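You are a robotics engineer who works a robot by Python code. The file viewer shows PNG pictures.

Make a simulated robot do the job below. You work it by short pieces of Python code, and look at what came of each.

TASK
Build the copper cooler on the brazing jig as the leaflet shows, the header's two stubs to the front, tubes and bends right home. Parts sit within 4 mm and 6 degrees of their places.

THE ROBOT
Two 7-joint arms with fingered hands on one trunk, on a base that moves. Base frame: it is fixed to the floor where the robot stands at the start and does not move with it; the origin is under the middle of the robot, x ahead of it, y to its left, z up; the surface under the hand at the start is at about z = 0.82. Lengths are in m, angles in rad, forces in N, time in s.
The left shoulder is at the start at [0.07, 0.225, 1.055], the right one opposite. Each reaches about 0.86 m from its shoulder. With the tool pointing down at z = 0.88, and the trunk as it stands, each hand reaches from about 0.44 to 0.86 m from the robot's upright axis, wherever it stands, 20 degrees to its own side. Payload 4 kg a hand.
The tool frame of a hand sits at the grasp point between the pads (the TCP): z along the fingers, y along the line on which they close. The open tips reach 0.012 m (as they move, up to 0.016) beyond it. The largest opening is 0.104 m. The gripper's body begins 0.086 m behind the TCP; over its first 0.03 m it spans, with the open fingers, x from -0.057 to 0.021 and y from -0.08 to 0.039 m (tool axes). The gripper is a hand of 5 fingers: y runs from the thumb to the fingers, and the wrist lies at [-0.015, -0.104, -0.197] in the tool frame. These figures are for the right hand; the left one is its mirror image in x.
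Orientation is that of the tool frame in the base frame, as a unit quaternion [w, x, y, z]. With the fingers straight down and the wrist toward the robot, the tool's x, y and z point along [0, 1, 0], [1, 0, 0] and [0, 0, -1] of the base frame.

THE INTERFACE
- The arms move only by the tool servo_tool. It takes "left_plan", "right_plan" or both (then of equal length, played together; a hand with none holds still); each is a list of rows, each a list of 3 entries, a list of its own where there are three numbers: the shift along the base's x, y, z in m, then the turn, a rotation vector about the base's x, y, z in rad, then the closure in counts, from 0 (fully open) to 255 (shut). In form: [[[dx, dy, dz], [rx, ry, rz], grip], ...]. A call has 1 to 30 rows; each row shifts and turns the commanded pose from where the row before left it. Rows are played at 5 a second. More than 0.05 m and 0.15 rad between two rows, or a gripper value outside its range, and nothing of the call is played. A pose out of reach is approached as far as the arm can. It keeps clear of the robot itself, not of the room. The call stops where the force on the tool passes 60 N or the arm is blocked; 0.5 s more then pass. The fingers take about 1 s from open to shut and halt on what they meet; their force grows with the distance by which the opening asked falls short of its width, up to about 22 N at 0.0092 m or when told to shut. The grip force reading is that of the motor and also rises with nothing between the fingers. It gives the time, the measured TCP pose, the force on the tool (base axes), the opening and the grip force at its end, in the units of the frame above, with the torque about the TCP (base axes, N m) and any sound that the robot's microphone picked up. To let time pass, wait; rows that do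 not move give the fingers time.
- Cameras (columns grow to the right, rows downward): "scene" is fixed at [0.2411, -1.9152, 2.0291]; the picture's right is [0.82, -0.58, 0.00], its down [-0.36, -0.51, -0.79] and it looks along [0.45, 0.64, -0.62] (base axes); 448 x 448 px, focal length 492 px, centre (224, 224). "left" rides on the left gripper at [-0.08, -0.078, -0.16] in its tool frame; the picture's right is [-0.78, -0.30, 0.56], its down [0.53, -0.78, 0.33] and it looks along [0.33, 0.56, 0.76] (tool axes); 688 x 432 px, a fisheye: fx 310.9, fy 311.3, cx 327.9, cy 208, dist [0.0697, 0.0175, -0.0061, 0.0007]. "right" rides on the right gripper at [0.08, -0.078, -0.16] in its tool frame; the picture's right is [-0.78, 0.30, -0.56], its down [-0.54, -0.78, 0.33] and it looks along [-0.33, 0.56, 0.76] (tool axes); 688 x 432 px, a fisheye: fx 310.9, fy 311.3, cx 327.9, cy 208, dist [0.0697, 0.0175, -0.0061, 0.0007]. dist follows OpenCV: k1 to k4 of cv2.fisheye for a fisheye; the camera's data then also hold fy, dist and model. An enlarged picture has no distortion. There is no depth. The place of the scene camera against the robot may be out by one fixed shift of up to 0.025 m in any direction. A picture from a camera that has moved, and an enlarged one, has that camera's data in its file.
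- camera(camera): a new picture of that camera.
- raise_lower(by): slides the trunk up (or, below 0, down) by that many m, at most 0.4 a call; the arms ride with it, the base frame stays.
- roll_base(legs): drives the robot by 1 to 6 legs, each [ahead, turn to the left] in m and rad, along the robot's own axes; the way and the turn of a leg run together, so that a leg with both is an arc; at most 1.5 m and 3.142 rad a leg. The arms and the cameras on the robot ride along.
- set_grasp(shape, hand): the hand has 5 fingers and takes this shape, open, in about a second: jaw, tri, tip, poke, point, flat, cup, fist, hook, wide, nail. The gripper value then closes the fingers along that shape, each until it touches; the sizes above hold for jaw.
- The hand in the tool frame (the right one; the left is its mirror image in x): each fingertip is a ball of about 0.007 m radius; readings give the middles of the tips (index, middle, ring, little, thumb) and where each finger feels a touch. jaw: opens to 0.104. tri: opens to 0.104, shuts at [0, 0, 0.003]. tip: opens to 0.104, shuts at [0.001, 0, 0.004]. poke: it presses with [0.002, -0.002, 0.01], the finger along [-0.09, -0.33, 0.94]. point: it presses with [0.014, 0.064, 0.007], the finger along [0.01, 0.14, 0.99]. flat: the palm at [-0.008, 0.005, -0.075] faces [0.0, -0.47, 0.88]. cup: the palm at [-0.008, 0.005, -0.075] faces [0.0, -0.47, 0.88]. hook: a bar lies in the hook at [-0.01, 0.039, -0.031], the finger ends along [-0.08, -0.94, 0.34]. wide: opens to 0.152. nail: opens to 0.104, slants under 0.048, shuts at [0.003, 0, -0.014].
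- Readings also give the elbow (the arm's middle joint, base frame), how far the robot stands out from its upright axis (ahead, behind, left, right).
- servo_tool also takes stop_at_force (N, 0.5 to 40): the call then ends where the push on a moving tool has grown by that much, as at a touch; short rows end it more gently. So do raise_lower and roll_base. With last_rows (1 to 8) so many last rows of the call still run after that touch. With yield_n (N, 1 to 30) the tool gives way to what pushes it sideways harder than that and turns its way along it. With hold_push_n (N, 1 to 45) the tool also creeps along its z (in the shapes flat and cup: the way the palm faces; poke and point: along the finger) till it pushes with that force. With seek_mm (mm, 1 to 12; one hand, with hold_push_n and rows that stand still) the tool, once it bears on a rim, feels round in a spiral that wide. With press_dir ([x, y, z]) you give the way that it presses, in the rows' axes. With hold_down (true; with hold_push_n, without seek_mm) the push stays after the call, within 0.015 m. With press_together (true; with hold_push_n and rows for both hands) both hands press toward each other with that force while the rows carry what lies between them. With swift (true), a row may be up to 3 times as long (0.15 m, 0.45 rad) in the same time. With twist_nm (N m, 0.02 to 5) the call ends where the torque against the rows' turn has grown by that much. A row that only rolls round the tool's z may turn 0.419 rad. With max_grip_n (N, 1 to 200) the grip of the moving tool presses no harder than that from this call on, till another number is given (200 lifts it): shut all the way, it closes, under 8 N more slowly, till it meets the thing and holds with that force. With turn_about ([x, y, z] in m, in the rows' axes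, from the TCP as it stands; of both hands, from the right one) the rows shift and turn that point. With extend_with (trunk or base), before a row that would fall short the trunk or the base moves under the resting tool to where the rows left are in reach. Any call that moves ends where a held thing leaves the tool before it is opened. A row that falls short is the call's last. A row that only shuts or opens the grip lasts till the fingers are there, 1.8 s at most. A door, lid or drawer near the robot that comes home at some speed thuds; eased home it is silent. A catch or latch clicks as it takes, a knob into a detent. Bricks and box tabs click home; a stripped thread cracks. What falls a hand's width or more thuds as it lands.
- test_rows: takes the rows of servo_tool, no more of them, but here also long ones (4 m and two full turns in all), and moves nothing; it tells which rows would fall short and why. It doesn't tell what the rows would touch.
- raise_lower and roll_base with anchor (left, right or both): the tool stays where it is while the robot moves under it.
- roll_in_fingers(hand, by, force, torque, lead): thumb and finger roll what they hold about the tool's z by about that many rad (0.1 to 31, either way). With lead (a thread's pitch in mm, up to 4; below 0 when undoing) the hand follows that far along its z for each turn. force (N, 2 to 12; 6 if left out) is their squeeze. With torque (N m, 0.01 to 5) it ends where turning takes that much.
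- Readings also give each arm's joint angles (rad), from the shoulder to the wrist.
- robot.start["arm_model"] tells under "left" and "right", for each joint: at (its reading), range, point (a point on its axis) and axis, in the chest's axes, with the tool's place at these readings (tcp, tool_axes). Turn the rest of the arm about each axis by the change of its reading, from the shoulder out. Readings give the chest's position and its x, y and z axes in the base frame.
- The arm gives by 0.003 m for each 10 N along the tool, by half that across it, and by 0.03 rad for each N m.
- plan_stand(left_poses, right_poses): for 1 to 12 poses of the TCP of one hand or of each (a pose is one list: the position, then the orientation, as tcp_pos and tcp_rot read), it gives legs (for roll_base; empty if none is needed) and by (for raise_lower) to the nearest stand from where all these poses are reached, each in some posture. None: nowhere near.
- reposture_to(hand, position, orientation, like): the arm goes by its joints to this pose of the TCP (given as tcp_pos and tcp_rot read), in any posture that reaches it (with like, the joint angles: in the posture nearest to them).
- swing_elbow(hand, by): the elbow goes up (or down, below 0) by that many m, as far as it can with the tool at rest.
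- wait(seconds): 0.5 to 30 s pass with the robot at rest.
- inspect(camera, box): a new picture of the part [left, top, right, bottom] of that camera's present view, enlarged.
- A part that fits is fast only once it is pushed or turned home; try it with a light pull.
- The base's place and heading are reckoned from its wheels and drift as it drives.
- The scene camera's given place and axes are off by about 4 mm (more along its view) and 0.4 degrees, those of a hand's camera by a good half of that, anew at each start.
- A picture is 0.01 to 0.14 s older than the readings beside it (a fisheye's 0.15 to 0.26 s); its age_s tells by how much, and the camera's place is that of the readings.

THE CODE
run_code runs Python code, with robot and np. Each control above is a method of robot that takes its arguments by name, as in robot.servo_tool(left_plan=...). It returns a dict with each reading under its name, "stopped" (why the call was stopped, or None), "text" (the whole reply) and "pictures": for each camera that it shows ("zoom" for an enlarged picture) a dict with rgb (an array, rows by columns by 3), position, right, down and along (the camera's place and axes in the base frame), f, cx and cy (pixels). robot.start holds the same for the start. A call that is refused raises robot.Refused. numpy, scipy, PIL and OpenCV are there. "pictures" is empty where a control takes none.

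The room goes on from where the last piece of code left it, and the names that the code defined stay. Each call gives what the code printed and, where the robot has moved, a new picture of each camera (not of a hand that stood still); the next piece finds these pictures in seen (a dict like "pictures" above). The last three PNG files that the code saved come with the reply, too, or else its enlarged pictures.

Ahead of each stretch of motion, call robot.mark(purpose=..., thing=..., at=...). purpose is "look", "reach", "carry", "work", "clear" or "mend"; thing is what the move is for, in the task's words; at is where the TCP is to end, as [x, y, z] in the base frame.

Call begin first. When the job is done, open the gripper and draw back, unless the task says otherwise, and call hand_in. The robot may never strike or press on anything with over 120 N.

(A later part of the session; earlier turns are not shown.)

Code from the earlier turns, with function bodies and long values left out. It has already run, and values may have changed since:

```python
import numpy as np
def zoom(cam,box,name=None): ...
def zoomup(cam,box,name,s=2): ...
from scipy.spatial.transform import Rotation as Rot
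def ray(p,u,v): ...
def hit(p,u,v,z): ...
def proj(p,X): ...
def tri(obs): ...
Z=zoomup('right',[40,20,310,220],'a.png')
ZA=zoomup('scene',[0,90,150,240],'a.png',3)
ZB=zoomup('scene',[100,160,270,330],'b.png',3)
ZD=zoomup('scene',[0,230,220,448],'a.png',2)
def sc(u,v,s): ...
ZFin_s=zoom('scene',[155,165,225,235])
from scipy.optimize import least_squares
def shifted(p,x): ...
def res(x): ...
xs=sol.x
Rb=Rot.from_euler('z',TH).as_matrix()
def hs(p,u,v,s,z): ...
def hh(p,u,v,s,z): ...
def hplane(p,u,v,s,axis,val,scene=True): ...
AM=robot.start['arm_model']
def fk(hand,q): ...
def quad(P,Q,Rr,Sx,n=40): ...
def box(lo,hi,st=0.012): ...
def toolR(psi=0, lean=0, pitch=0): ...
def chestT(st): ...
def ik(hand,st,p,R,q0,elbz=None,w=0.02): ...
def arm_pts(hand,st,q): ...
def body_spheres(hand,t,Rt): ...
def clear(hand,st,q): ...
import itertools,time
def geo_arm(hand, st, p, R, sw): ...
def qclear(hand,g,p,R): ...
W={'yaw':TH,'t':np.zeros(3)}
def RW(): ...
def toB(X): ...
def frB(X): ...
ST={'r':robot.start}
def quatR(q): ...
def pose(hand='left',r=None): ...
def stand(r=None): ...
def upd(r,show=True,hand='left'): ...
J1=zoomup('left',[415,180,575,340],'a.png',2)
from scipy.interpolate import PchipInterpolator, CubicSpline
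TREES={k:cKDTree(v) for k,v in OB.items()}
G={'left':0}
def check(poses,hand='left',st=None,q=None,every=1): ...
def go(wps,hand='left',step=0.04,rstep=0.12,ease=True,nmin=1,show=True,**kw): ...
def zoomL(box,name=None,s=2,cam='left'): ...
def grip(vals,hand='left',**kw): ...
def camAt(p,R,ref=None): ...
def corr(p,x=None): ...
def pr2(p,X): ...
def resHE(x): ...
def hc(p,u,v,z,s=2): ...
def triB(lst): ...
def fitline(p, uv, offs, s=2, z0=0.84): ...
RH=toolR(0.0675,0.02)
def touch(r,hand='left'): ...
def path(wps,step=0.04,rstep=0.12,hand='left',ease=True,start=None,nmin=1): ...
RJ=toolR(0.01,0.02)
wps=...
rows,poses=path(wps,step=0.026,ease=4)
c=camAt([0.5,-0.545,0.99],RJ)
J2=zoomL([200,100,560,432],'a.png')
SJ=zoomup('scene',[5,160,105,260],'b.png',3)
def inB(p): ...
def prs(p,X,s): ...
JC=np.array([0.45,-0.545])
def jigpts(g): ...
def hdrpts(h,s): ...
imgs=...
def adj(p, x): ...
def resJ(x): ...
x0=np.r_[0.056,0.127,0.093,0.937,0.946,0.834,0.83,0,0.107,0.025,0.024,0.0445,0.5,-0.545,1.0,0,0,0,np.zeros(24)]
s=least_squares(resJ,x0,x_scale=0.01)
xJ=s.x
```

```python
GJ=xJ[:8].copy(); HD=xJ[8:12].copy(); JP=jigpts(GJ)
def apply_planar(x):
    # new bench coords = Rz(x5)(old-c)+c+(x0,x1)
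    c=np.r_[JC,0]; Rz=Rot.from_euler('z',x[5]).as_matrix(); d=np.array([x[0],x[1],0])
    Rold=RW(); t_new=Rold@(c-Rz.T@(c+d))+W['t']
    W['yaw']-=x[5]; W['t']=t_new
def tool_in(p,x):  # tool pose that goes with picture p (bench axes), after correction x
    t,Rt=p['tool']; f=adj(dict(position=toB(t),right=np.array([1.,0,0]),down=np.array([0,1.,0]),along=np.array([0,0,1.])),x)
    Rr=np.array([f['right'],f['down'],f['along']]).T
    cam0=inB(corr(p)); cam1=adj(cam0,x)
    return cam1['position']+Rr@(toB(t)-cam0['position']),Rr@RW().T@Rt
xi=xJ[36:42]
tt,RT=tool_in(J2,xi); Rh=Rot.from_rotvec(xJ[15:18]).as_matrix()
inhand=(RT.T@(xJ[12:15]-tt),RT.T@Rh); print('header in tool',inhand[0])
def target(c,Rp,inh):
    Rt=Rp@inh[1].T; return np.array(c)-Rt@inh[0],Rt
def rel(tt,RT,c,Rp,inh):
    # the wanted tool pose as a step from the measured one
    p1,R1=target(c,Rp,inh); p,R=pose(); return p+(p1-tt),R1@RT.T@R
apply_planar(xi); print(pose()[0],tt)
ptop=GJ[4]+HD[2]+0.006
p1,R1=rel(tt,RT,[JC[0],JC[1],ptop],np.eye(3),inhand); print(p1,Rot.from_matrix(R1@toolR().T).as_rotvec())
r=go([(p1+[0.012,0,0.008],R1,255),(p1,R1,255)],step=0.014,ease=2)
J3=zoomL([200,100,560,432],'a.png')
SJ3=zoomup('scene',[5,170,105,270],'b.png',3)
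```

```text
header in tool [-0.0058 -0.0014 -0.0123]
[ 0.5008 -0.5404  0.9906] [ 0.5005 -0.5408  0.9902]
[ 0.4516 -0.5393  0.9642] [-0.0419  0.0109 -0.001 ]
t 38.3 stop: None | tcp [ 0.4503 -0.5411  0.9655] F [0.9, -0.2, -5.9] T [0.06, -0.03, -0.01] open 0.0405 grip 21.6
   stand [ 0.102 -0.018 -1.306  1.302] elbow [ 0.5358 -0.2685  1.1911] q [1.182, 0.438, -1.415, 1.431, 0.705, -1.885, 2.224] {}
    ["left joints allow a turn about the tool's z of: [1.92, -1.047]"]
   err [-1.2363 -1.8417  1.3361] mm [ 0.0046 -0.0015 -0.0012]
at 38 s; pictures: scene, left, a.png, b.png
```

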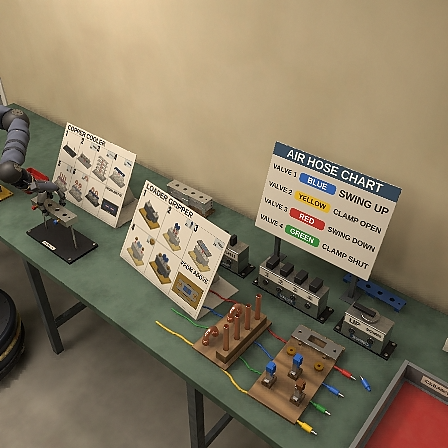

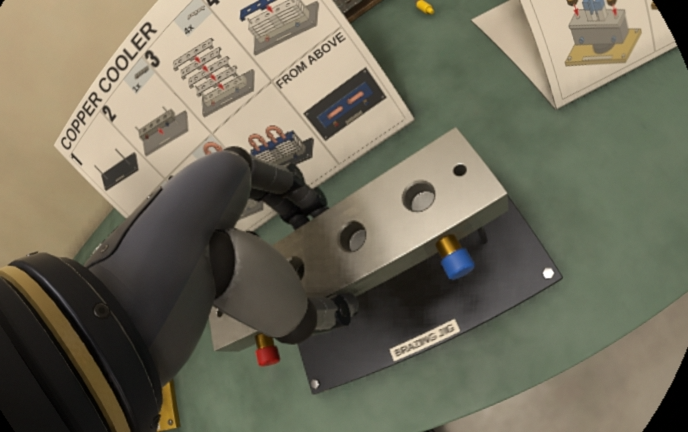

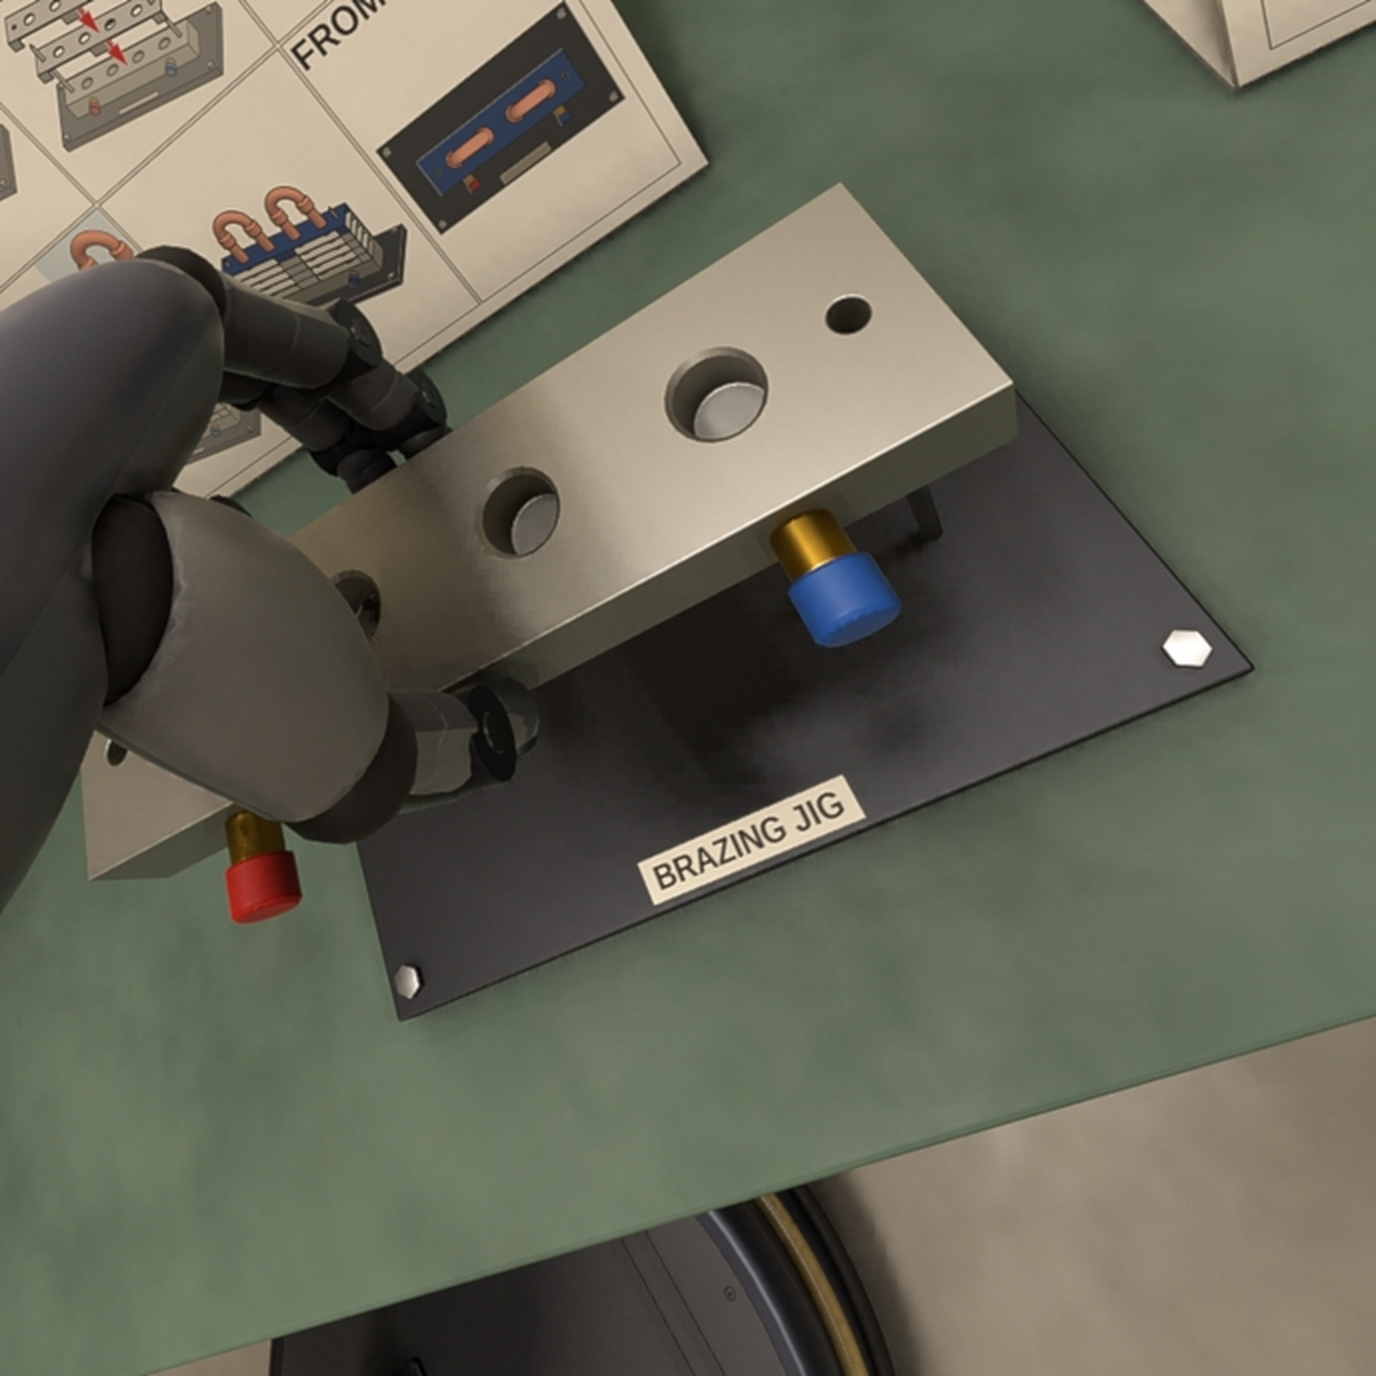

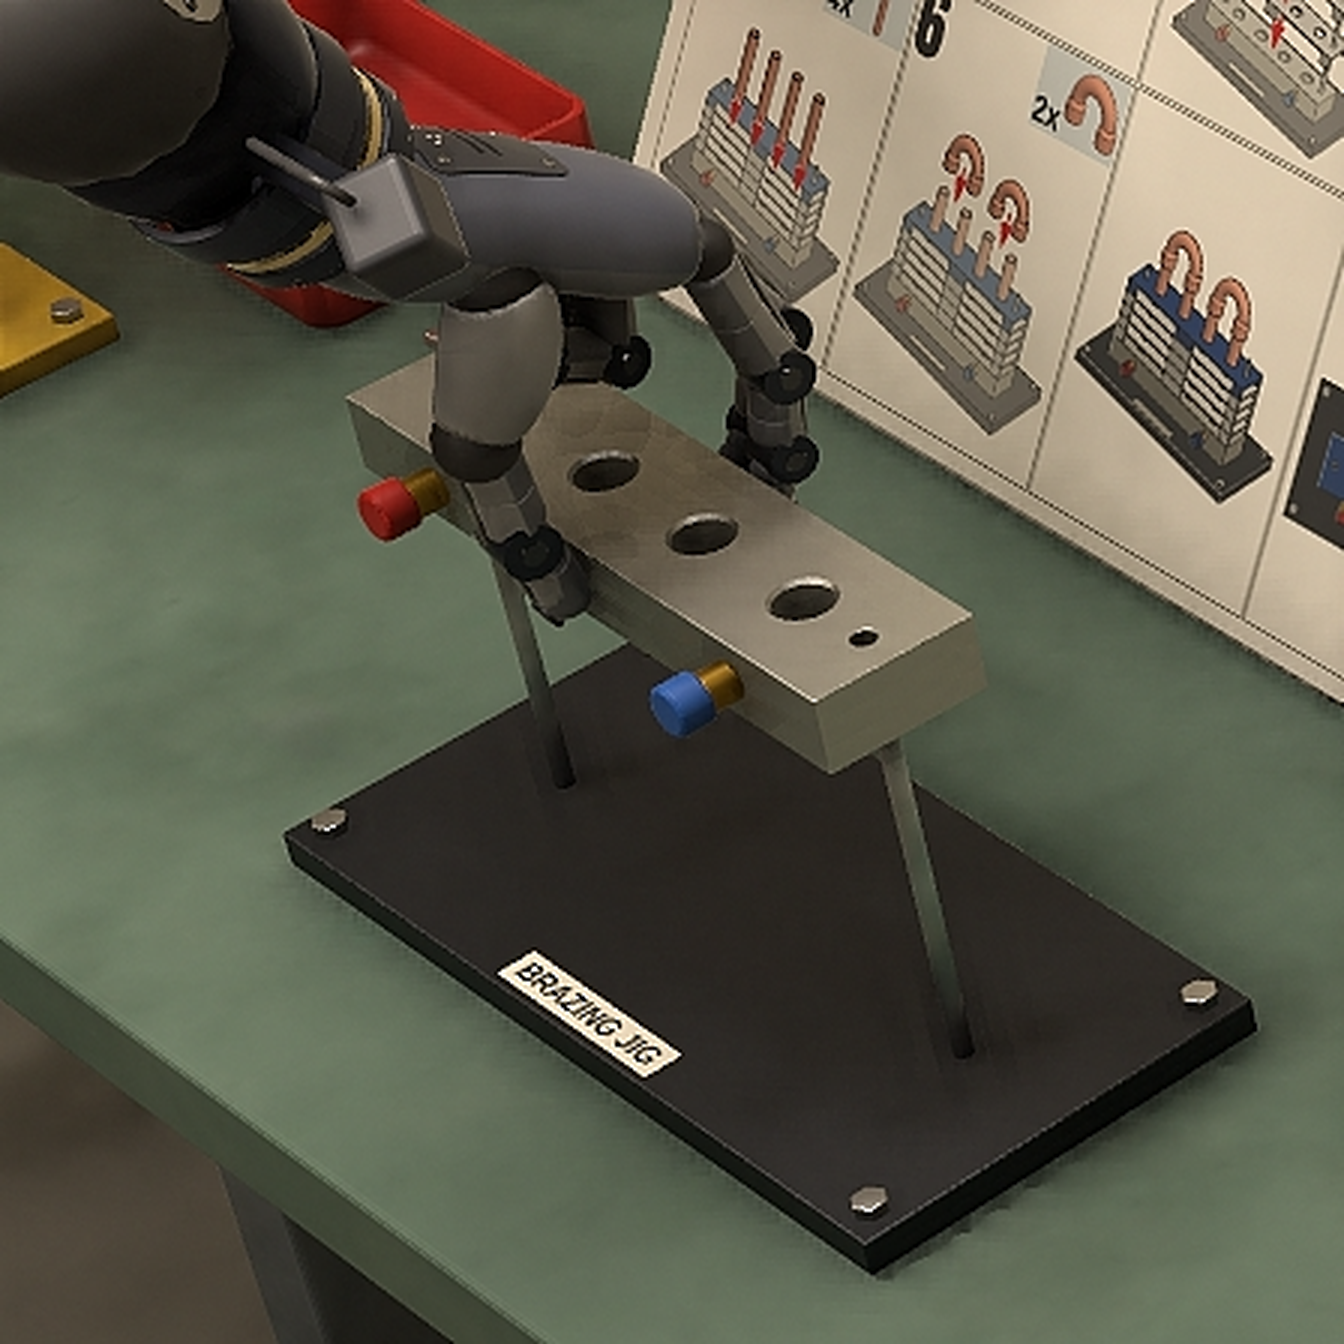

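```python
XS2=xJ[24:30].copy()
def sceneJ(p):
    q=shifted(p,xs); q['position']=Rb.T@q['position']
    for k in('right','down','along'): q[k]=Rb.T@q[k]
    return adj(q,XS2)
def camJ(p): return sceneJ(p) if abs(p['position'][2]-2.0291)<1e-3 else inB(corr(p))
def fitpart(views,PP,c0,JPx=None,prior=None,loose=0.003):
    # views: (pic,scale,jig obs,part obs). gives the part's pose in the jig frame and each view's correction
    JPx=JPx or JP; cams=[camJ(v[0]) for v in views]
    def f(x):
        Rh=Rot.from_rotvec(x[3:6]).as_matrix(); r=[]
        for i,(p,s,jo,ho) in enumerate(views):
            xi=x[6+6*i:12+6*i]; q=adj(cams[i],xi); sc_=abs(p['position'][2]-2.0291)<1e-3
            for k,uv in jo.items(): r+=list((prs(q,JPx[k],s)-uv)/(1.2 if k in('pL','pR') else 2.5))
            for k,uv in ho.items(): r+=list((prs(q,x[:3]+Rh@np.array(PP[k],float),s)-uv)/(1.5 if k[0]!='b' else 3))
            r+=list(xi/(np.array([.0005,.0005,.0005,.0003,.0003,.001]) if sc_ else np.array([loose,loose,.0012,.003,.003,loose*2])))
        r+=list(x[3:6]/(np.array(prior) if prior is not None else 0.3))
        return np.array(r)
    s=least_squares(f,np.r_[c0,np.zeros(3+6*len(views))],x_scale=0.01)
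    sd=np.sqrt(np.diag(np.linalg.inv(s.jac.T@s.jac)))
    print('pose',s.x[:6],'sd',sd[:6]); print(s.x[6:].reshape(-1,6)); print('res',np.round(s.fun,1))
    return s.x
HP=hdrpts(HD,GJ[2])
x=fitpart([(J3,2,dict(FL=(408,981),FR=(1187,648),pRb=(931,531)),dict(h3=(521,511.5),h4=(716.5,394),hr=(849,314),cBR=(839,182),cFR=(1013,381),cFL=(89,880),bFR=(1017,432))),
 (SJ3,3,dict(FL=(329,819),BR=(1198,991),FR=(869,1198),pLb=(564,781),pRb=(963,1051)),dict(h2=(604,470),h3=(702,534),h4=(803,599),hr=(863,638),cFR=(816,703),cBR=(972,616),bFR=(831,773),bBR=(987,689),cFL=(346,399)))],HP,[0.45,-0.545,0.977])
```

```text
pose [ 0.4505 -0.5454  0.9759  0.0063  0.0114  0.0001] sd [0.0003 0.0005 0.0005 0.0024 0.0084 0.0021]
[[-0.0008 -0.0002 -0.0019 -0.0021 -0.0028  0.0014]
 [ 0.0002 -0.0001  0.0002  0.0001 -0.0001  0.    ]]
res [-1.  -0.3 -0.1 -1.2 -0.1 -0.6 -1.5  0.1  0.1 -0.3  0.2  0.2  0.9  0.4 -0.1 -0.1  1.2  0.5 -0.   0.7 -0.3 -0.1 -1.6 -0.7 -0.9  0.2 -0.2  0.2 -0.1
  0.4 -0.3  0.3  0.   0.7 -0.5  0.3 -0.2  1.1  0.2  0.6  0.3  0.4  1.   0.5 -0.6 -0.5  0.4 -1.   0.1  0.   0.1 -1.4 -0.2 -1.9  0.4 -0.1  0.3  0.2
 -0.3  0.   0.   0.   0. ]
at 38 s; pictures: none, as the robot has not moved
```

```python
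def line(d,n,rv=(0,0,0),g=None,hand='left'):
    g=G[hand] if g is None else g
    return [[list(map(float,RW()@np.array(d,float)/n)),list(map(float,RW()@np.array(rv,float)/n)),int(g)] for _ in range(n)]
def run(rows,hand='left',**kw):
    r=robot.servo_tool(**{hand+'_plan':rows},**kw); G[hand]=rows[-1][2]; return upd(r,True,hand)
rows=line([-0.0004,0.0003,-0.004],1,(-0.005,-0.005,0))+line([0,0,-0.024],6)+line([0,0,-0.095],19)
r=run(rows,stop_at_force=4)
SJ4=zoomup('scene',[5,170,105,270],'b.png',3)
```

```text
t 44.2 stop: stopped in row 26 (left hand): the force on the tool changed by as much as was asked; the commanded pose now lies on the row's line, as far along as the tool got | tcp [ 0.4503 -0.54    0.845 ] F [2.2, 0.4, -5.4] T [0.0, 0.0, 0.0] open 0.0415 grip 22.3
   stand [ 0.102 -0.018 -1.306  1.302] elbow [ 0.5001 -0.267   1.1391] q [1.025, 0.344, -1.496, 1.187, 0.592, -1.644, 2.265] {}
    ["left joints allow a turn about the tool's z of: [2.094, -1.047]", "stopped in row 26 (left hand): the force on the tool changed by as much as was asked; the commanded pose now lies on the row's line, as far along as the tool got"]
at 44 s; pictures: scene, left, b.png
```

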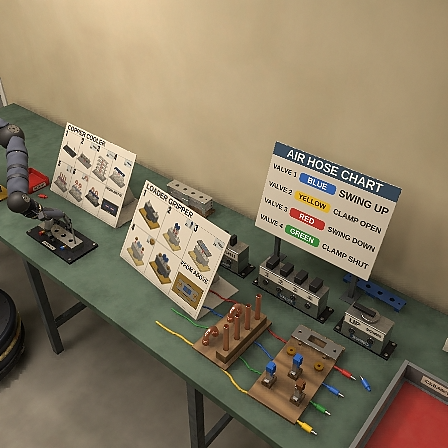

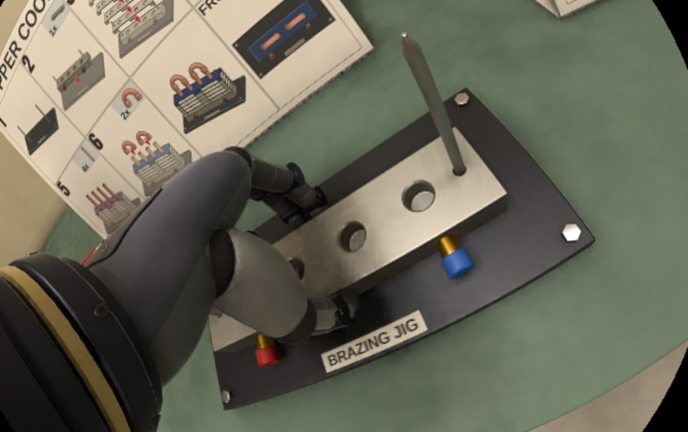

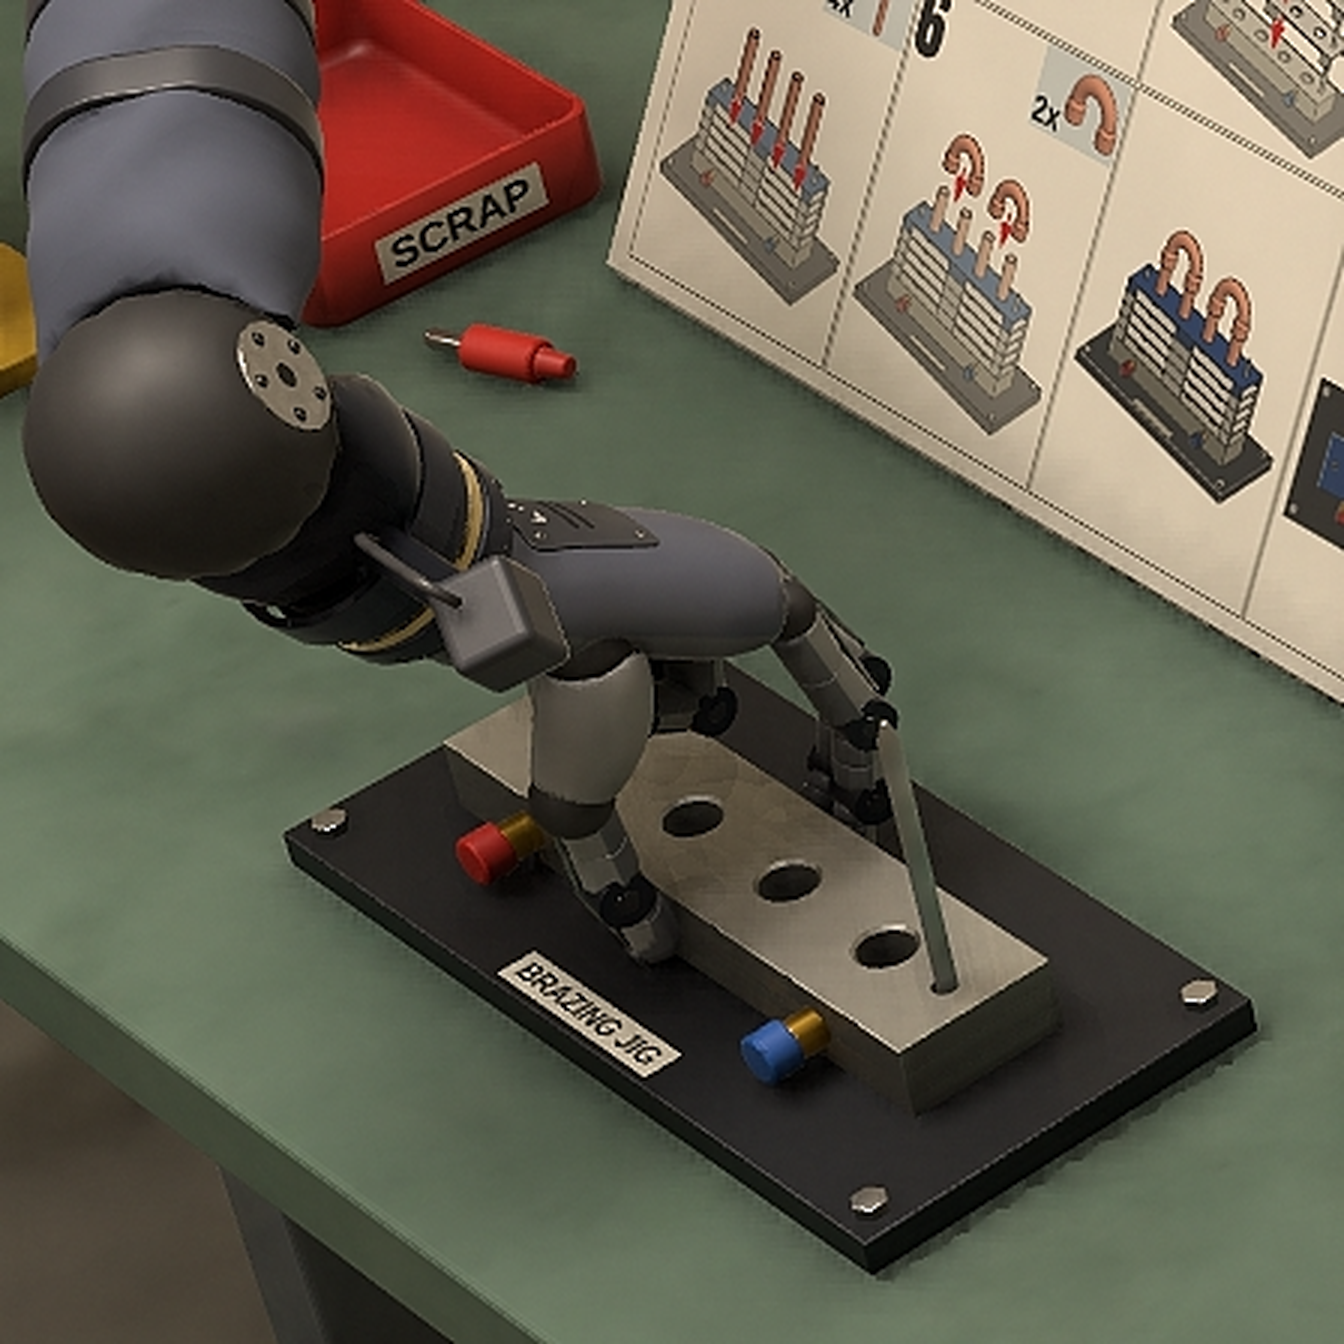

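```python
J4=zoomL([200,20,610,432])
# obstacles in the jig's frame, from the scene picture
def hS(p,u,v,s,z): return hit(sceneJ(p),*sc(u,v,s),z)
print('cooler TL',hS(ZA,603,289,3,1.088),'TR',hS(ZA,1226,581,3,1.088),'BR',hS(ZA,1035,1240,3,.823))
print('loader TL',hS(ZB,365,157,3,1.088),'TR',hS(ZB,1035,600,3,1.088),'BL',hS(ZB,157,758,3,.823),'BR',hS(ZB,762,1266,3,.823))
for zz in (0.885,0.888): print('fin',[hS(ZFin_s,u,v,2,zz) for u,v in [(228,231),(656,441)]])
print('leg',hS(ZD,237,516,2,0),hS(ZD,217,503,2,0),'wall',hS(ZB,1200,465,3,.821),'edge',hS(ZD,890,685,2,.821))
def body_spheres(hand,t,Rt):
    m=-1 if hand=='left' else 1
    L=[([0.08*m,-0.078,-0.165],0.027),([0.045*m,-0.09,-0.175],0.025),([-0.015*m,-0.104,-0.197],0.048),([-0.015*m,-0.06,-0.138],0.045),([-0.017*m,-0.02,-0.10],0.04),([-0.017*m,0.015,-0.075],0.038)]
    return [(t+Rt@np.array(p),r) for p,r in L]
def clear(hand,st,q):
    P,t,Rt=arm_pts(hand,st,q)
    sp=[(P[1]+(P[3]-P[1])*s,0.058) for s in np.linspace(0,1,12)]+[(P[3]+(P[5]-P[3])*s,0.044) for s in np.linspace(0,1,20)]+body_spheres(hand,t,Rt)
    X=np.array([s[0] for s in sp]); r=np.array([s[1] for s in sp])
    return {k:round(float((T.query(X)[0]-r).min()),3) for k,T in TREES.items()}
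def sim(st,q,wps,start,step=0.05):
    rows,poses=path(wps,step=step,start=start,ease=0); rg=np.array(AM['left']['range']); mc=1;me=0;ml=9;out=[]
    for p,R in poses:
        q,e=ik('left',st,p,R,q); c=clear('left',st,q); mc=min(mc,min(v for k,v in c.items() if k!='wall')); me=max(me,e); ml=min(ml,(q-rg[:,0]).min(),(rg[:,1]-q).min())
    return q,round(mc,3),round(me,3),round(ml,2),arm_pts('left',st,q)[0][3]
q0=np.array(ST['r']['left_joint angles'])
t0=time.time()
for hd in (-1.57,-1.05):
 for sa,sb,zs in [(0.33,-0.8,1.30),(0.33,-0.88,1.30),(0.37,-0.85,1.30),(0.37,-0.85,1.38),(0.40,-0.92,1.36)]:
  for lean in (-0.15,):
    C=Rot.from_euler('z',hd).as_matrix(); ax=np.array([sa,sb,0])-C@[0.07,0.225,0]; st=(ax[0],ax[1],hd,zs)
    R=toolR(0,lean)
    q,e=ik('left',st,[0.82,-0.76,1.16],R,[1.3,1.7,-1.4,1.7,1,-1.4,1.4],zs+0.03)
    a=sim(st,q,[([0.935,-0.76,1.05],R,0),([0.935,-0.76,0.842],R,0)],(np.array([0.82,-0.76,1.16]),R))
    b=sim(st,a[0],[([0.935,-0.76,1.05],R,0),([0.8,-0.74,1.14],R,0),([0.55,-0.6,1.06],R,0),([0.45,-0.545,0.96],R,0),([0.45,-0.545,0.86],R,0)],(np.array([0.935,-0.76,0.842]),R))
    print(np.round(st,2),lean,'pick',a[1:4],np.round(a[4],2),np.round(a[0],1),'place',b[1:4],np.round(b[4],2),np.round(b[0],1))
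print(time.time()-t0)
```

```text
cooler TL [ 0.7695 -0.2289  1.088 ] TR [ 0.7729 -0.6507  1.088 ] BR [ 0.6258 -0.6475  0.823 ]
loader TL [ 0.677  -0.8027  1.088 ] TR [ 0.6278 -1.2219  1.088 ] BL [ 0.53  -0.783  0.823] BR [ 0.4827 -1.2022  0.823 ]
fin [array([ 0.9342, -0.6646,  0.885 ]), array([ 0.9346, -0.8505,  0.885 ])]
fin [array([ 0.9311, -0.6679,  0.888 ]), array([ 0.9315, -0.8534,  0.888 ])]
leg [ 0.3876 -0.3275  0.    ] [ 0.3835 -0.2924  0.    ] wall [ 1.018  -1.0186  0.821 ] edge [ 0.3219 -1.4294  0.821 ]
[ 0.1  -0.73 -1.57  1.3 ] -0.15 pick (0.038, np.float64(0.0), np.float64(0.07)) [ 0.6  -0.64  1.2 ] [ 2.1  2.2 -2.4  1.1  0.7 -0.7  1.1] place (0.048, np.float64(0.274), np.float64(0.0)) [ 0.61 -0.7   1.15] [ 2.6  2.1  1.3  2.1 -0.4 -1.9 -2.7]
[ 0.1  -0.81 -1.57  1.3 ] -0.15 pick (0.013, np.float64(0.009), np.float64(0.0)) [ 0.53 -0.71  1.1 ] [ 2.4  2.5 -1.9  1.   0.5 -0.8  0.4] place (0.021, np.float64(0.157), np.float64(0.0)) [ 0.52 -0.82  1.04] [ 3.   2.5  0.5  1.9 -0.  -1.9 -2.1]
[ 0.14 -0.78 -1.57  1.3 ] -0.15 pick (0.039, np.float64(0.015), np.float64(0.0)) [ 0.56 -0.64  1.13] [ 2.2  2.6 -2.1  1.3  0.5 -0.9  0.7] place (0.023, np.float64(0.399), np.float64(0.0)) [ 0.56 -0.79  1.03] [ 3.   2.5  0.7  2.  -0.  -2.  -2.2]
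[ 0.14 -0.78 -1.57  1.38] -0.15 pick (0.051, np.float64(0.003), np.float64(0.0)) [ 0.61 -0.67  1.23] [ 2.2  2.4 -2.6  1.   0.6 -0.5  1.1] place (0.061, np.float64(0.864), np.float64(0.0)) [ 0.56 -0.73  1.14] [ 2.6  2.6 -2.6  2.5 -2.9 -2.  -1. ]
[ 0.17 -0.85 -1.57  1.36] -0.15 pick (0.054, np.float64(0.022), np.float64(0.0)) [ 0.62 -0.7   1.26] [ 1.9  2.4 -2.6  1.2  0.5 -0.4  1.3] place (0.027, np.float64(0.937), np.float64(0.0)) [ 0.59 -0.78  1.13] [ 2.5  2.6 -2.6  2.5 -2.9 -2.  -1. ]
[ 0.1  -0.85 -1.05  1.3 ] -0.15 pick (0.055, np.float64(0.0), np.float64(0.58)) [ 0.64 -0.68  1.26] [ 1.1  1.4 -2.   1.1  0.9 -0.5  1.5] place (0.063, np.float64(0.102), np.float64(0.0)) [ 0.58 -0.58  1.26] [-1.2  1.4 -1.1  2.1 -0.8 -1.5  3. ]
[ 0.1  -0.93 -1.05  1.3 ] -0.15 pick (0.05, np.float64(0.0), np.float64(0.2)) [ 0.63 -0.74  1.27] [ 1.3  1.5 -2.4  1.   0.9 -0.3  1.5] place (0.071, np.float64(0.351), np.float64(0.0)) [ 0.46 -0.73  1.04] [ 3.   2.6 -0.5  2.3  0.3 -2.  -1.7]
[ 0.14 -0.9  -1.05  1.3 ] -0.15 pick (0.06, np.float64(0.0), np.float64(0.21)) [ 0.66 -0.69  1.28] [ 1.4  1.6 -2.4  1.3  0.6 -0.4  1.7] place (0.064, np.float64(0.414), np.float64(0.0)) [ 0.5  -0.7   1.03] [ 3.   2.6 -0.3  2.4  0.5 -2.  -1.8]
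[ 0.14 -0.9  -1.05  1.38] -0.15 pick (0.071, np.float64(0.0), np.float64(0.09)) [ 0.68 -0.77  1.31] [ 1.   1.3 -2.4  1.   0.3 -0.3  2.4] place (0.066, np.float64(0.407), np.float64(0.0)) [ 0.4  -0.52  1.42] [ 1.3  2.6 -2.6  2.1 -1.3 -0.9  2.5]
[ 0.17 -0.97 -1.05  1.36] -0.15 pick (0.077, np.float64(0.0), np.float64(0.0)) [ 0.7  -0.79  1.32] [ 1.1  1.4 -2.6  1.2 -0.1 -0.3  2.8] place (0.051, np.float64(0.431), np.float64(0.0)) [ 0.43 -0.6   1.42] [ 1.3  2.6 -2.6  2.  -1.6 -0.8  2.8]
10.477036237716675
at 44 s; pictures: 087_zoom.png
```

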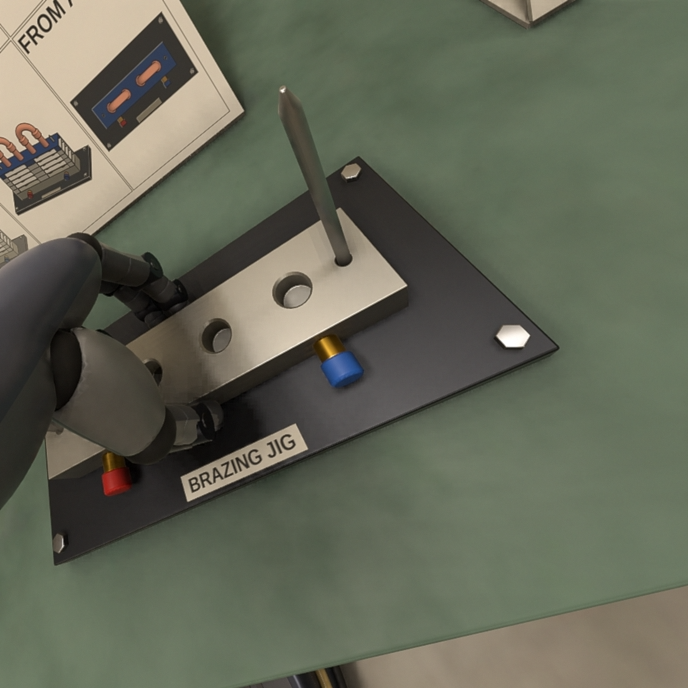

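```python
def path(wps,step=0.04,rstep=0.12,hand='left',ease=1,start=None,nmin=1):
    p0,R0_=start or pose(hand); P=[p0]+[np.array(w[0],float) for w in wps]; Rs=[R0_]+[w[1] for w in wps]; g=[G[hand]]+[w[2] for w in wps]
    # orientation as yaw (unwrapped) and a tilt in the yawed frame
    O=[]
    for Rk in Rs:
        M=Rk@toolR().T; yw=np.arctan2(M[1,0]-M[0,1],M[0,0]+M[1,1])
        if O: yw=O[-1][0]+(yw-O[-1][0]+np.pi)%(2*np.pi)-np.pi
        O.append(np.r_[yw,Rot.from_matrix(Rot.from_euler('z',-yw).as_matrix()@M).as_rotvec()])
    d=[max(np.linalg.norm(P[i+1]-P[i])/step,Rot.from_matrix(Rs[i+1]@Rs[i].T).magnitude()/rstep,1e-3) for i in range(len(wps))]
    s=np.r_[0,np.cumsum(d)]
    f=PchipInterpolator(s,np.c_[np.array(P),np.array(O),g])
    k=int(ease)
    n=max(nmin,int(np.ceil(s[-1]))+(k if s[-1]>2 else 0))
    while True:
        i=np.arange(n); w=np.minimum(1,np.minimum(i+1,n-i)/(k+1.)); u=np.cumsum(w)/w.sum()
        Y=f(u*s[-1]); rows=[]; poses=[]; pp,Rp=p0,R0_
        for y in Y:
            Rk=Rot.from_euler('z',y[3]).as_matrix()@Rot.from_rotvec(y[4:7]).as_matrix()@toolR()
            rows.append([list(map(float,RW()@(y[:3]-pp))),list(map(float,RW()@Rot.from_matrix(Rk@Rp.T).as_rotvec())),int(round(np.clip(y[7],0,255)))]); pp,Rp=y[:3],Rk; poses.append((pp,Rp))
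        if max(np.linalg.norm(r[0]) for r in rows)<0.0495 and max(np.linalg.norm(r[1]) for r in rows)<0.1495: return rows,poses
        n+=1
t0=time.time()
for hd in (-1.57,-1.3,-1.0):
 for sa,sb,zs in [(0.33,-0.76,1.30),(0.33,-0.84,1.30),(0.37,-0.80,1.36),(0.37,-0.88,1.36)]:
  for lean in (-0.1,):
    C=Rot.from_euler('z',hd).as_matrix(); ax=np.array([sa,sb,0])-C@[0.07,0.225,0]; st=(ax[0],ax[1],hd,zs)
    R=toolR(0,lean); RF=toolR(np.pi-1e-3,lean)
    q,e=ik('left',st,[0.82,-0.76,1.16],R,[1.3,1.7,-1.4,1.7,1,-1.4,1.4],zs+0.06)
    a=sim(st,q,[([0.935,-0.76,1.05],R,0),([0.935,-0.76,0.842],R,0)],(np.array([0.82,-0.76,1.16]),R))
    b=sim(st,a[0],[([0.935,-0.76,1.05],R,0),([0.8,-0.68,1.14],toolR(0.7,lean),0),([0.6,-0.55,1.08],toolR(2.0,lean),0),([0.45,-0.545,0.97],RF,0),([0.45,-0.545,0.86],RF,0)],(np.array([0.935,-0.76,0.842]),R))
    print(np.round(st,2),'pick',np.array(a[1:4]),np.round(a[4],2),np.round(a[0],1),'place',np.array(b[1:4]),np.round(b[4],2),np.round(b[0],1))
print(time.time()-t0)
```

```text
[ 0.1  -0.69 -1.57  1.3 ] pick [0.028 0.    0.   ] [ 0.63 -0.63  1.23] [ 2.   2.1 -2.6  1.1  0.8 -0.6  1.3] place [0.045 0.162 0.   ] [ 0.57 -0.55  1.39] [ 1.1  2.4 -2.6  2.   2.5 -0.5  3. ]
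[ 0.1  -0.77 -1.57  1.3 ] pick [0.039 0.014 0.   ] [ 0.57 -0.66  1.16] [ 2.2  2.4 -2.2  1.1  0.7 -0.7  0.8] place [0.043 0.242 0.   ] [ 0.52 -0.58  1.37] [ 1.2  2.6 -2.6  1.8  2.2 -0.8  3. ]
[ 0.14 -0.73 -1.57  1.36] pick [0.029 0.005 0.   ] [ 0.62 -0.63  1.22] [ 2.2  2.3 -2.6  1.1  0.6 -0.6  1.2] place [0.044 0.283 0.   ] [ 0.58 -0.55  1.42] [ 1.3  2.5 -2.6  2.   2.2 -0.5  3. ]
[ 0.14 -0.81 -1.57  1.36] pick [0.05  0.005 0.   ] [ 0.61 -0.68  1.24] [ 2.   2.4 -2.6  1.1  0.7 -0.4  1.2] place [0.026 0.291 0.   ] [ 0.56 -0.61  1.39] [ 1.4  2.6 -2.6  1.8  2.  -0.8  3. ]
[ 0.09 -0.75 -1.3   1.3 ] pick [0.052 0.    0.28 ] [ 0.65 -0.68  1.28] [ 1.2  1.6 -2.3  1.1  0.9 -0.4  1.7] place [0.057 0.052 0.   ] [ 0.6  -0.59  1.36] [ 0.8  2.  -2.6  1.9  2.9 -0.5  2.7]
[ 0.09 -0.83 -1.3   1.3 ] pick [0.06 0.   0.  ] [ 0.64 -0.74  1.29] [ 1.3  1.6 -2.6  1.1  0.8 -0.2  1.8] place [0.068 0.089 0.   ] [ 0.47 -0.54  1.36] [ 1.3  2.5 -2.6  1.7  2.1 -0.9  3. ]
[ 0.13 -0.79 -1.3   1.36] pick [0.072 0.    0.   ] [ 0.69 -0.75  1.32] [ 1.1  1.4 -2.6  1.1  0.3 -0.3  2.6] place [0.068 0.231 0.   ] [ 0.59 -0.56  1.41] [ 1.2  2.2 -2.6  1.9  2.4 -0.5  3. ]
[ 0.13 -0.87 -1.3   1.36] pick [0.043 0.    0.   ] [ 0.58 -0.68  1.2 ] [ 2.4  2.3 -2.6  1.1  0.6 -0.6  0.8] place [0.053 0.163 0.   ] [ 0.48 -0.57  1.36] [ 1.5  2.6 -2.6  1.6  1.8 -1.   3. ]
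[ 0.1  -0.82 -1.    1.3 ] pick [0.032 0.    0.67 ] [ 0.63 -0.64  1.24] [ 0.8  1.4 -1.5  1.1  0.9 -0.6  1.4] place [0.047 0.005 0.   ] [ 0.58 -0.55  1.37] [ 0.5  1.9 -2.1  1.9  2.5 -0.5  3. ]
[ 0.1 -0.9 -1.   1.3] pick [0.054 0.    0.51 ] [ 0.63 -0.7   1.26] [ 1.   1.5 -1.9  1.1  0.9 -0.3  1.4] place [0.062 0.003 0.   ] [ 0.5  -0.56  1.36] [ 1.1  2.1 -2.6  1.7  2.2 -0.8  3. ]
[ 0.14 -0.86 -1.    1.36] pick [0.054 0.    0.54 ] [ 0.67 -0.69  1.3 ] [ 0.9  1.3 -2.   1.1  0.6 -0.4  1.9] place [0.065 0.098 0.   ] [ 0.64 -0.61  1.35] [ 0.7  1.6 -2.6  1.8  2.9 -0.4  2.4]
[ 0.14 -0.94 -1.    1.36] pick [0.07 0.   0.21] [ 0.67 -0.76  1.31] [ 1.   1.4 -2.3  1.1  0.2 -0.2  2.4] place [0.076 0.036 0.   ] [ 0.38 -0.55  1.31] [ 1.7  2.6 -2.6  1.5  1.6 -1.3  3. ]
12.353031635284424
at 44 s; pictures: none, as the robot has not moved
```

```python
def ik2(hand,st,p,R,q0,it=25):
    # least-motion IK that also steers away from joint limits
    C,c=chestT(st); pc=C.T@(np.array(p)-c); Rc=C.T@R
    rg=np.array(AM[hand]['range']); q=np.array(q0,float)
    for k in range(it):
        t,Rt,pts,ax=fk(hand,q)
        e=np.r_[pc-t,0.3*Rot.from_matrix(Rc@Rt.T).as_rotvec()]
        J=np.r_[np.cross(ax,t-pts).T,0.3*ax.T]
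        pen=np.maximum(0,rg[:,0]+0.15-q)-np.maximum(0,q-rg[:,1]+0.15); w=0.03*(pen!=0)
        A=np.r_[J,np.diag(w)]; b=np.r_[e,w*pen]
        dq=np.linalg.solve(A.T@A+2e-4*np.eye(7),A.T@b); dq*=min(1,0.3/max(1e-9,np.abs(dq).max()))
        q=np.clip(q+dq,rg[:,0],rg[:,1])
        if np.abs(dq).max()<1e-3: break
    return q,np.linalg.norm(e)
def sim(st,q,wps,start,step=0.06,hand='left'):
    G.setdefault(hand,0)
    rows,poses=path(wps,step=step,start=start,ease=0,hand=hand); rg=np.array(AM[hand]['range']); mc=1;me=0;ml=9
    for p,R in poses:
        q,e=ik2(hand,st,p,R,q); c=clear(hand,st,q); mc=min(mc,min(v for k,v in c.items() if k!='wall')); me=max(me,e); ml=min(ml,(q-rg[:,0]).min(),(rg[:,1]-q).min())
    return q,round(mc,3),round(me,3),round(ml,2),arm_pts(hand,st,q)[0][3]
def trial(hand,hd,sa,sb,zs,lean):
    m=1 if hand=='left' else -1
    C=Rot.from_euler('z',hd).as_matrix(); ax=np.array([sa,sb,0])-C@[0.07,0.225*m,0]; st=(ax[0],ax[1],hd,zs)
    R=toolR(0,lean)
    q,e=ik(hand,st,[0.82,-0.76,1.15],R,[1.3,1.0,-1.4,1.7,1,-1.4,1.4],zs+0.03)
    a=sim(st,q,[([0.935,-0.76,1.05],R,0),([0.935,-0.76,0.842],R,0)],(np.array([0.82,-0.76,1.15]),R),hand=hand)
    b=sim(st,a[0],[([0.935,-0.76,1.05],R,0),([0.8,-0.72,1.125],R,0),([0.58,-0.58,1.03],R,0),([0.45,-0.545,0.96],R,0),([0.45,-0.545,0.86],R,0)],(np.array([0.935,-0.76,0.842]),R),hand=hand)
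    leg=min(np.hypot(ax[0]-0.385,ax[1]+1.24),np.hypot(ax[0]-0.385,ax[1]+0.33))
    print(hand,np.round(st,2),'leg%.2f'%leg,'pick',np.array(a[1:4]),np.round(a[4],2),'place',np.array(b[1:4]),np.round(b[4],2),np.round(b[0],1))
for hd in (-0.15,-0.45,-0.7):
    for sa,sb,zs in [(0.33,-0.8,1.33),(0.36,-0.8,1.38),(0.33,-0.88,1.33)]: trial('left',hd,sa,sb,zs,-0.1)
for hd in (0.6,0.9,1.2):
    for sa,sb,zs in [(0.34,-0.95,1.30),(0.36,-0.92,1.36),(0.38,-1.0,1.33)]: trial('right',hd,sa,sb,zs,0)
```

```text
left [ 0.23 -1.01 -0.15  1.33] leg0.28 pick [0.038 0.    0.67 ] [ 0.61 -0.65  1.22] place [0.048 0.029 0.   ] [ 0.12 -0.55  1.27] [ 1.7  2.5 -2.6  2.   0.4 -0.2  0.5]
left [ 0.26 -1.01 -0.15  1.38] leg0.26 pick [0.042 0.    0.52 ] [ 0.63 -0.66  1.26] place [0.055 0.104 0.   ] [ 0.14 -0.57  1.3 ] [ 1.8  2.5 -2.6  1.9  0.3 -0.1  0.4]
left [ 0.23 -1.09 -0.15  1.33] leg0.22 pick [0.042 0.    0.64 ] [ 0.59 -0.7   1.23] place [0.061 0.    0.07 ] [ 0.13 -0.63  1.27] [ 1.8  2.4 -2.5  1.8  1.5 -0.2 -0.6]
left [ 0.17 -0.97 -0.45  1.33] leg0.34 pick [0.039 0.    0.72 ] [ 0.61 -0.66  1.23] place [0.049 0.    0.12 ] [ 0.45 -0.49  1.35] [ 0.6  1.7 -2.4  2.  -1.  -1.1  2.7]
left [ 0.2  -0.97 -0.45  1.38] leg0.33 pick [0.04 0.   0.61] [ 0.63 -0.66  1.25] place [0.052 0.149 0.   ] [ 0.2  -0.51  1.34] [ 1.7  2.6 -2.6  1.9 -0.9 -0.2  1.8]
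left [ 0.17 -1.05 -0.45  1.33] leg0.29 pick [0.037 0.    0.77 ] [ 0.58 -0.7   1.21] place [0.057 0.015 0.   ] [ 0.17 -0.59  1.31] [ 1.6  2.6 -2.5  1.8  1.   0.   0. ]
left [ 0.13 -0.93 -0.7   1.33] leg0.40 pick [0.038 0.    0.72 ] [ 0.6  -0.65  1.22] place [0.047 0.128 0.   ] [ 0.25 -0.48  1.36] [ 1.4  2.6 -2.6  2.1 -0.9 -0.5  2.2]
left [ 0.16 -0.93 -0.7   1.38] leg0.38 pick [0.042 0.    0.61 ] [ 0.63 -0.66  1.26] place [0.054 0.227 0.   ] [ 0.27 -0.48  1.38] [ 1.5  2.6 -2.6  2.  -1.1 -0.5  2.2]
left [ 0.13 -1.01 -0.7   1.33] leg0.34 pick [0.045 0.    0.76 ] [ 0.6  -0.71  1.24] place [0.065 0.088 0.   ] [ 0.24 -0.56  1.35] [ 1.4  2.6 -2.6  1.8 -1.5 -0.3  2.7]
right [ 0.16 -0.8   0.6   1.3 ] leg0.49 pick [0.03 0.   0.61] [ 0.65 -0.97  1.2 ] place [0.058 0.    0.15 ] [ 0.57 -0.74  1.19] [ 1.2 -0.1 -2.1  1.7  0.8 -1.7  2.6]
right [ 0.18 -0.77  0.6   1.36] leg0.49 pick [0.052 0.    0.58 ] [ 0.67 -0.94  1.25] place [0.064 0.    0.15 ] [ 0.57 -0.72  1.2 ] [ 1.1 -0.1 -2.2  1.6  0.7 -1.7  2.6]
right [ 0.2  -0.85  0.6   1.33] leg0.43 pick [0.053 0.    0.58 ] [ 0.69 -0.99  1.21] place [0.064 0.    0.15 ] [ 0.55 -0.76  1.17] [ 1.1 -0.3 -2.   1.4  0.7 -1.7  2.5]
right [ 0.12 -0.86  0.9   1.3 ] leg0.46 pick [0.041 0.    0.59 ] [ 0.66 -0.96  1.22] place [0.064 0.    0.15 ] [ 0.57 -0.74  1.19] [ 1.2  0.2 -2.   1.7  0.8 -1.7  2.6]
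right [ 0.14 -0.83  0.9   1.36] leg0.47 pick [0.055 0.    0.64 ] [ 0.67 -0.93  1.25] place [0.064 0.    0.15 ] [ 0.57 -0.72  1.2 ] [ 1.1  0.2 -2.   1.6  0.7 -1.7  2.6]
right [ 0.16 -0.91  0.9   1.33] leg0.40 pick [0.062 0.    0.58 ] [ 0.7  -0.97  1.24] place [0.064 0.    0.18 ] [ 0.55 -0.75  1.2 ] [ 1.2 -0.  -2.   1.4  0.8 -1.6  2.5]
right [ 0.1  -0.93  1.2   1.3 ] leg0.42 pick [0.038 0.    0.57 ] [ 0.66 -0.97  1.21] place [0.064 0.    0.15 ] [ 0.57 -0.73  1.19] [ 1.2  0.5 -1.9  1.7  0.8 -1.7  2.6]
right [ 0.12 -0.9   1.2   1.36] leg0.43 pick [0.055 0.    0.7  ] [ 0.67 -0.93  1.25] place [0.064 0.    0.15 ] [ 0.57 -0.72  1.21] [ 1.1  0.4 -1.9  1.6  0.7 -1.7  2.7]
right [ 0.14 -0.98  1.2   1.33] leg0.35 pick [0.063 0.    0.52 ] [ 0.7  -0.97  1.24] place [0.064 0.    0.15 ] [ 0.55 -0.75  1.19] [ 1.2  0.3 -1.8  1.4  0.8 -1.7  2.5]
at 44 s; pictures: none, as the robot has not moved
```

```python
def fromRobot(x,y,z,st=None):
    st=st or stand(); C,c=chestT(st); p=c+C@[x,y,0]; p[2]=z; return p
pk=fromRobot(0.50,0.30,1.10); Rk=toolR(stand()[2]+0.45)
robot.mark(purpose='clear',thing='header',at=list(frB(pk)))
r=grip([80])
p,R=pose()
wps=[(p+[0,0,0.10],R,80),(p+[0.02,0.02,0.17],toolR(-0.25),80),(pk,Rk,80)]
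rows,poses=path(wps,step=0.04); check(poses,every=3)
r=go(wps,step=0.04)
SJ5=zoomup('scene',[5,170,105,270],'b.png',3)
```

```text
t 46.3 stop: None | tcp [ 0.4503 -0.5403  0.8447] F [-0.8, 0.7, 0.0] T [-0.01, 0.01, 0.0] open 0.0742 grip 0.0
   stand [ 0.102 -0.018 -1.306  1.303] elbow [ 0.5001 -0.267   1.1391] q [1.025, 0.342, -1.496, 1.182, 0.592, -1.642, 2.262] {}
    ["left joints allow a turn about the tool's z of: [2.094, -1.047]"]
[[-0.0083, 0.0435, 0.003], [0.0092, 0.0429, 0.0039], [0.0247, -0.007, -0.0555], [0.0363, -0.0086, -0.0621], [0.0009, -0.0438, 0.0035]]
0 [ 0.45  -0.54   0.865] e0.000 elb [ 0.51 -0.26  1.15] [ 1.1  0.4 -1.5  1.2  0.6 -1.7  2.3] {}
3 [ 0.456 -0.535  0.977] e0.000 elb [ 0.54 -0.26  1.2 ] [ 1.2  0.5 -1.4  1.5  0.7 -1.9  2.2] {}
6 [ 0.487 -0.496  1.052] e0.000 elb [ 0.61 -0.21  1.24] [ 1.3  0.8 -1.4  1.8  0.8 -1.8  1.8] {}
9 [ 0.517 -0.435  1.097] e0.000 elb [ 0.66 -0.11  1.27] [ 1.4  1.1 -1.4  2.1  0.9 -1.6  1.5] {}
10 [ 0.522 -0.422  1.1  ] e0.000 elb [ 0.66 -0.09  1.28] [ 1.4  1.2 -1.3  2.2  0.9 -1.6  1.4] {}
t 48.9 stop: None | tcp [ 0.521  -0.4219  1.099 ] F [-0.8, 0.2, 0.0] T [-0.03, -0.02, -0.01] open 0.0742 grip 0.1
   stand [ 0.102 -0.018 -1.306  1.306] elbow [ 0.6649 -0.0972  1.2746] q [1.333, 1.147, -1.333, 2.194, 0.853, -1.573, 1.457] {}
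    ["left joints allow a turn about the tool's z of: [4.189, -1.571]"]
   err [-1.5188  0.3033 -1.    ] mm [-0.0078 -0.0018  0.0006]
at 49 s; pictures: scene, left, b.png
```

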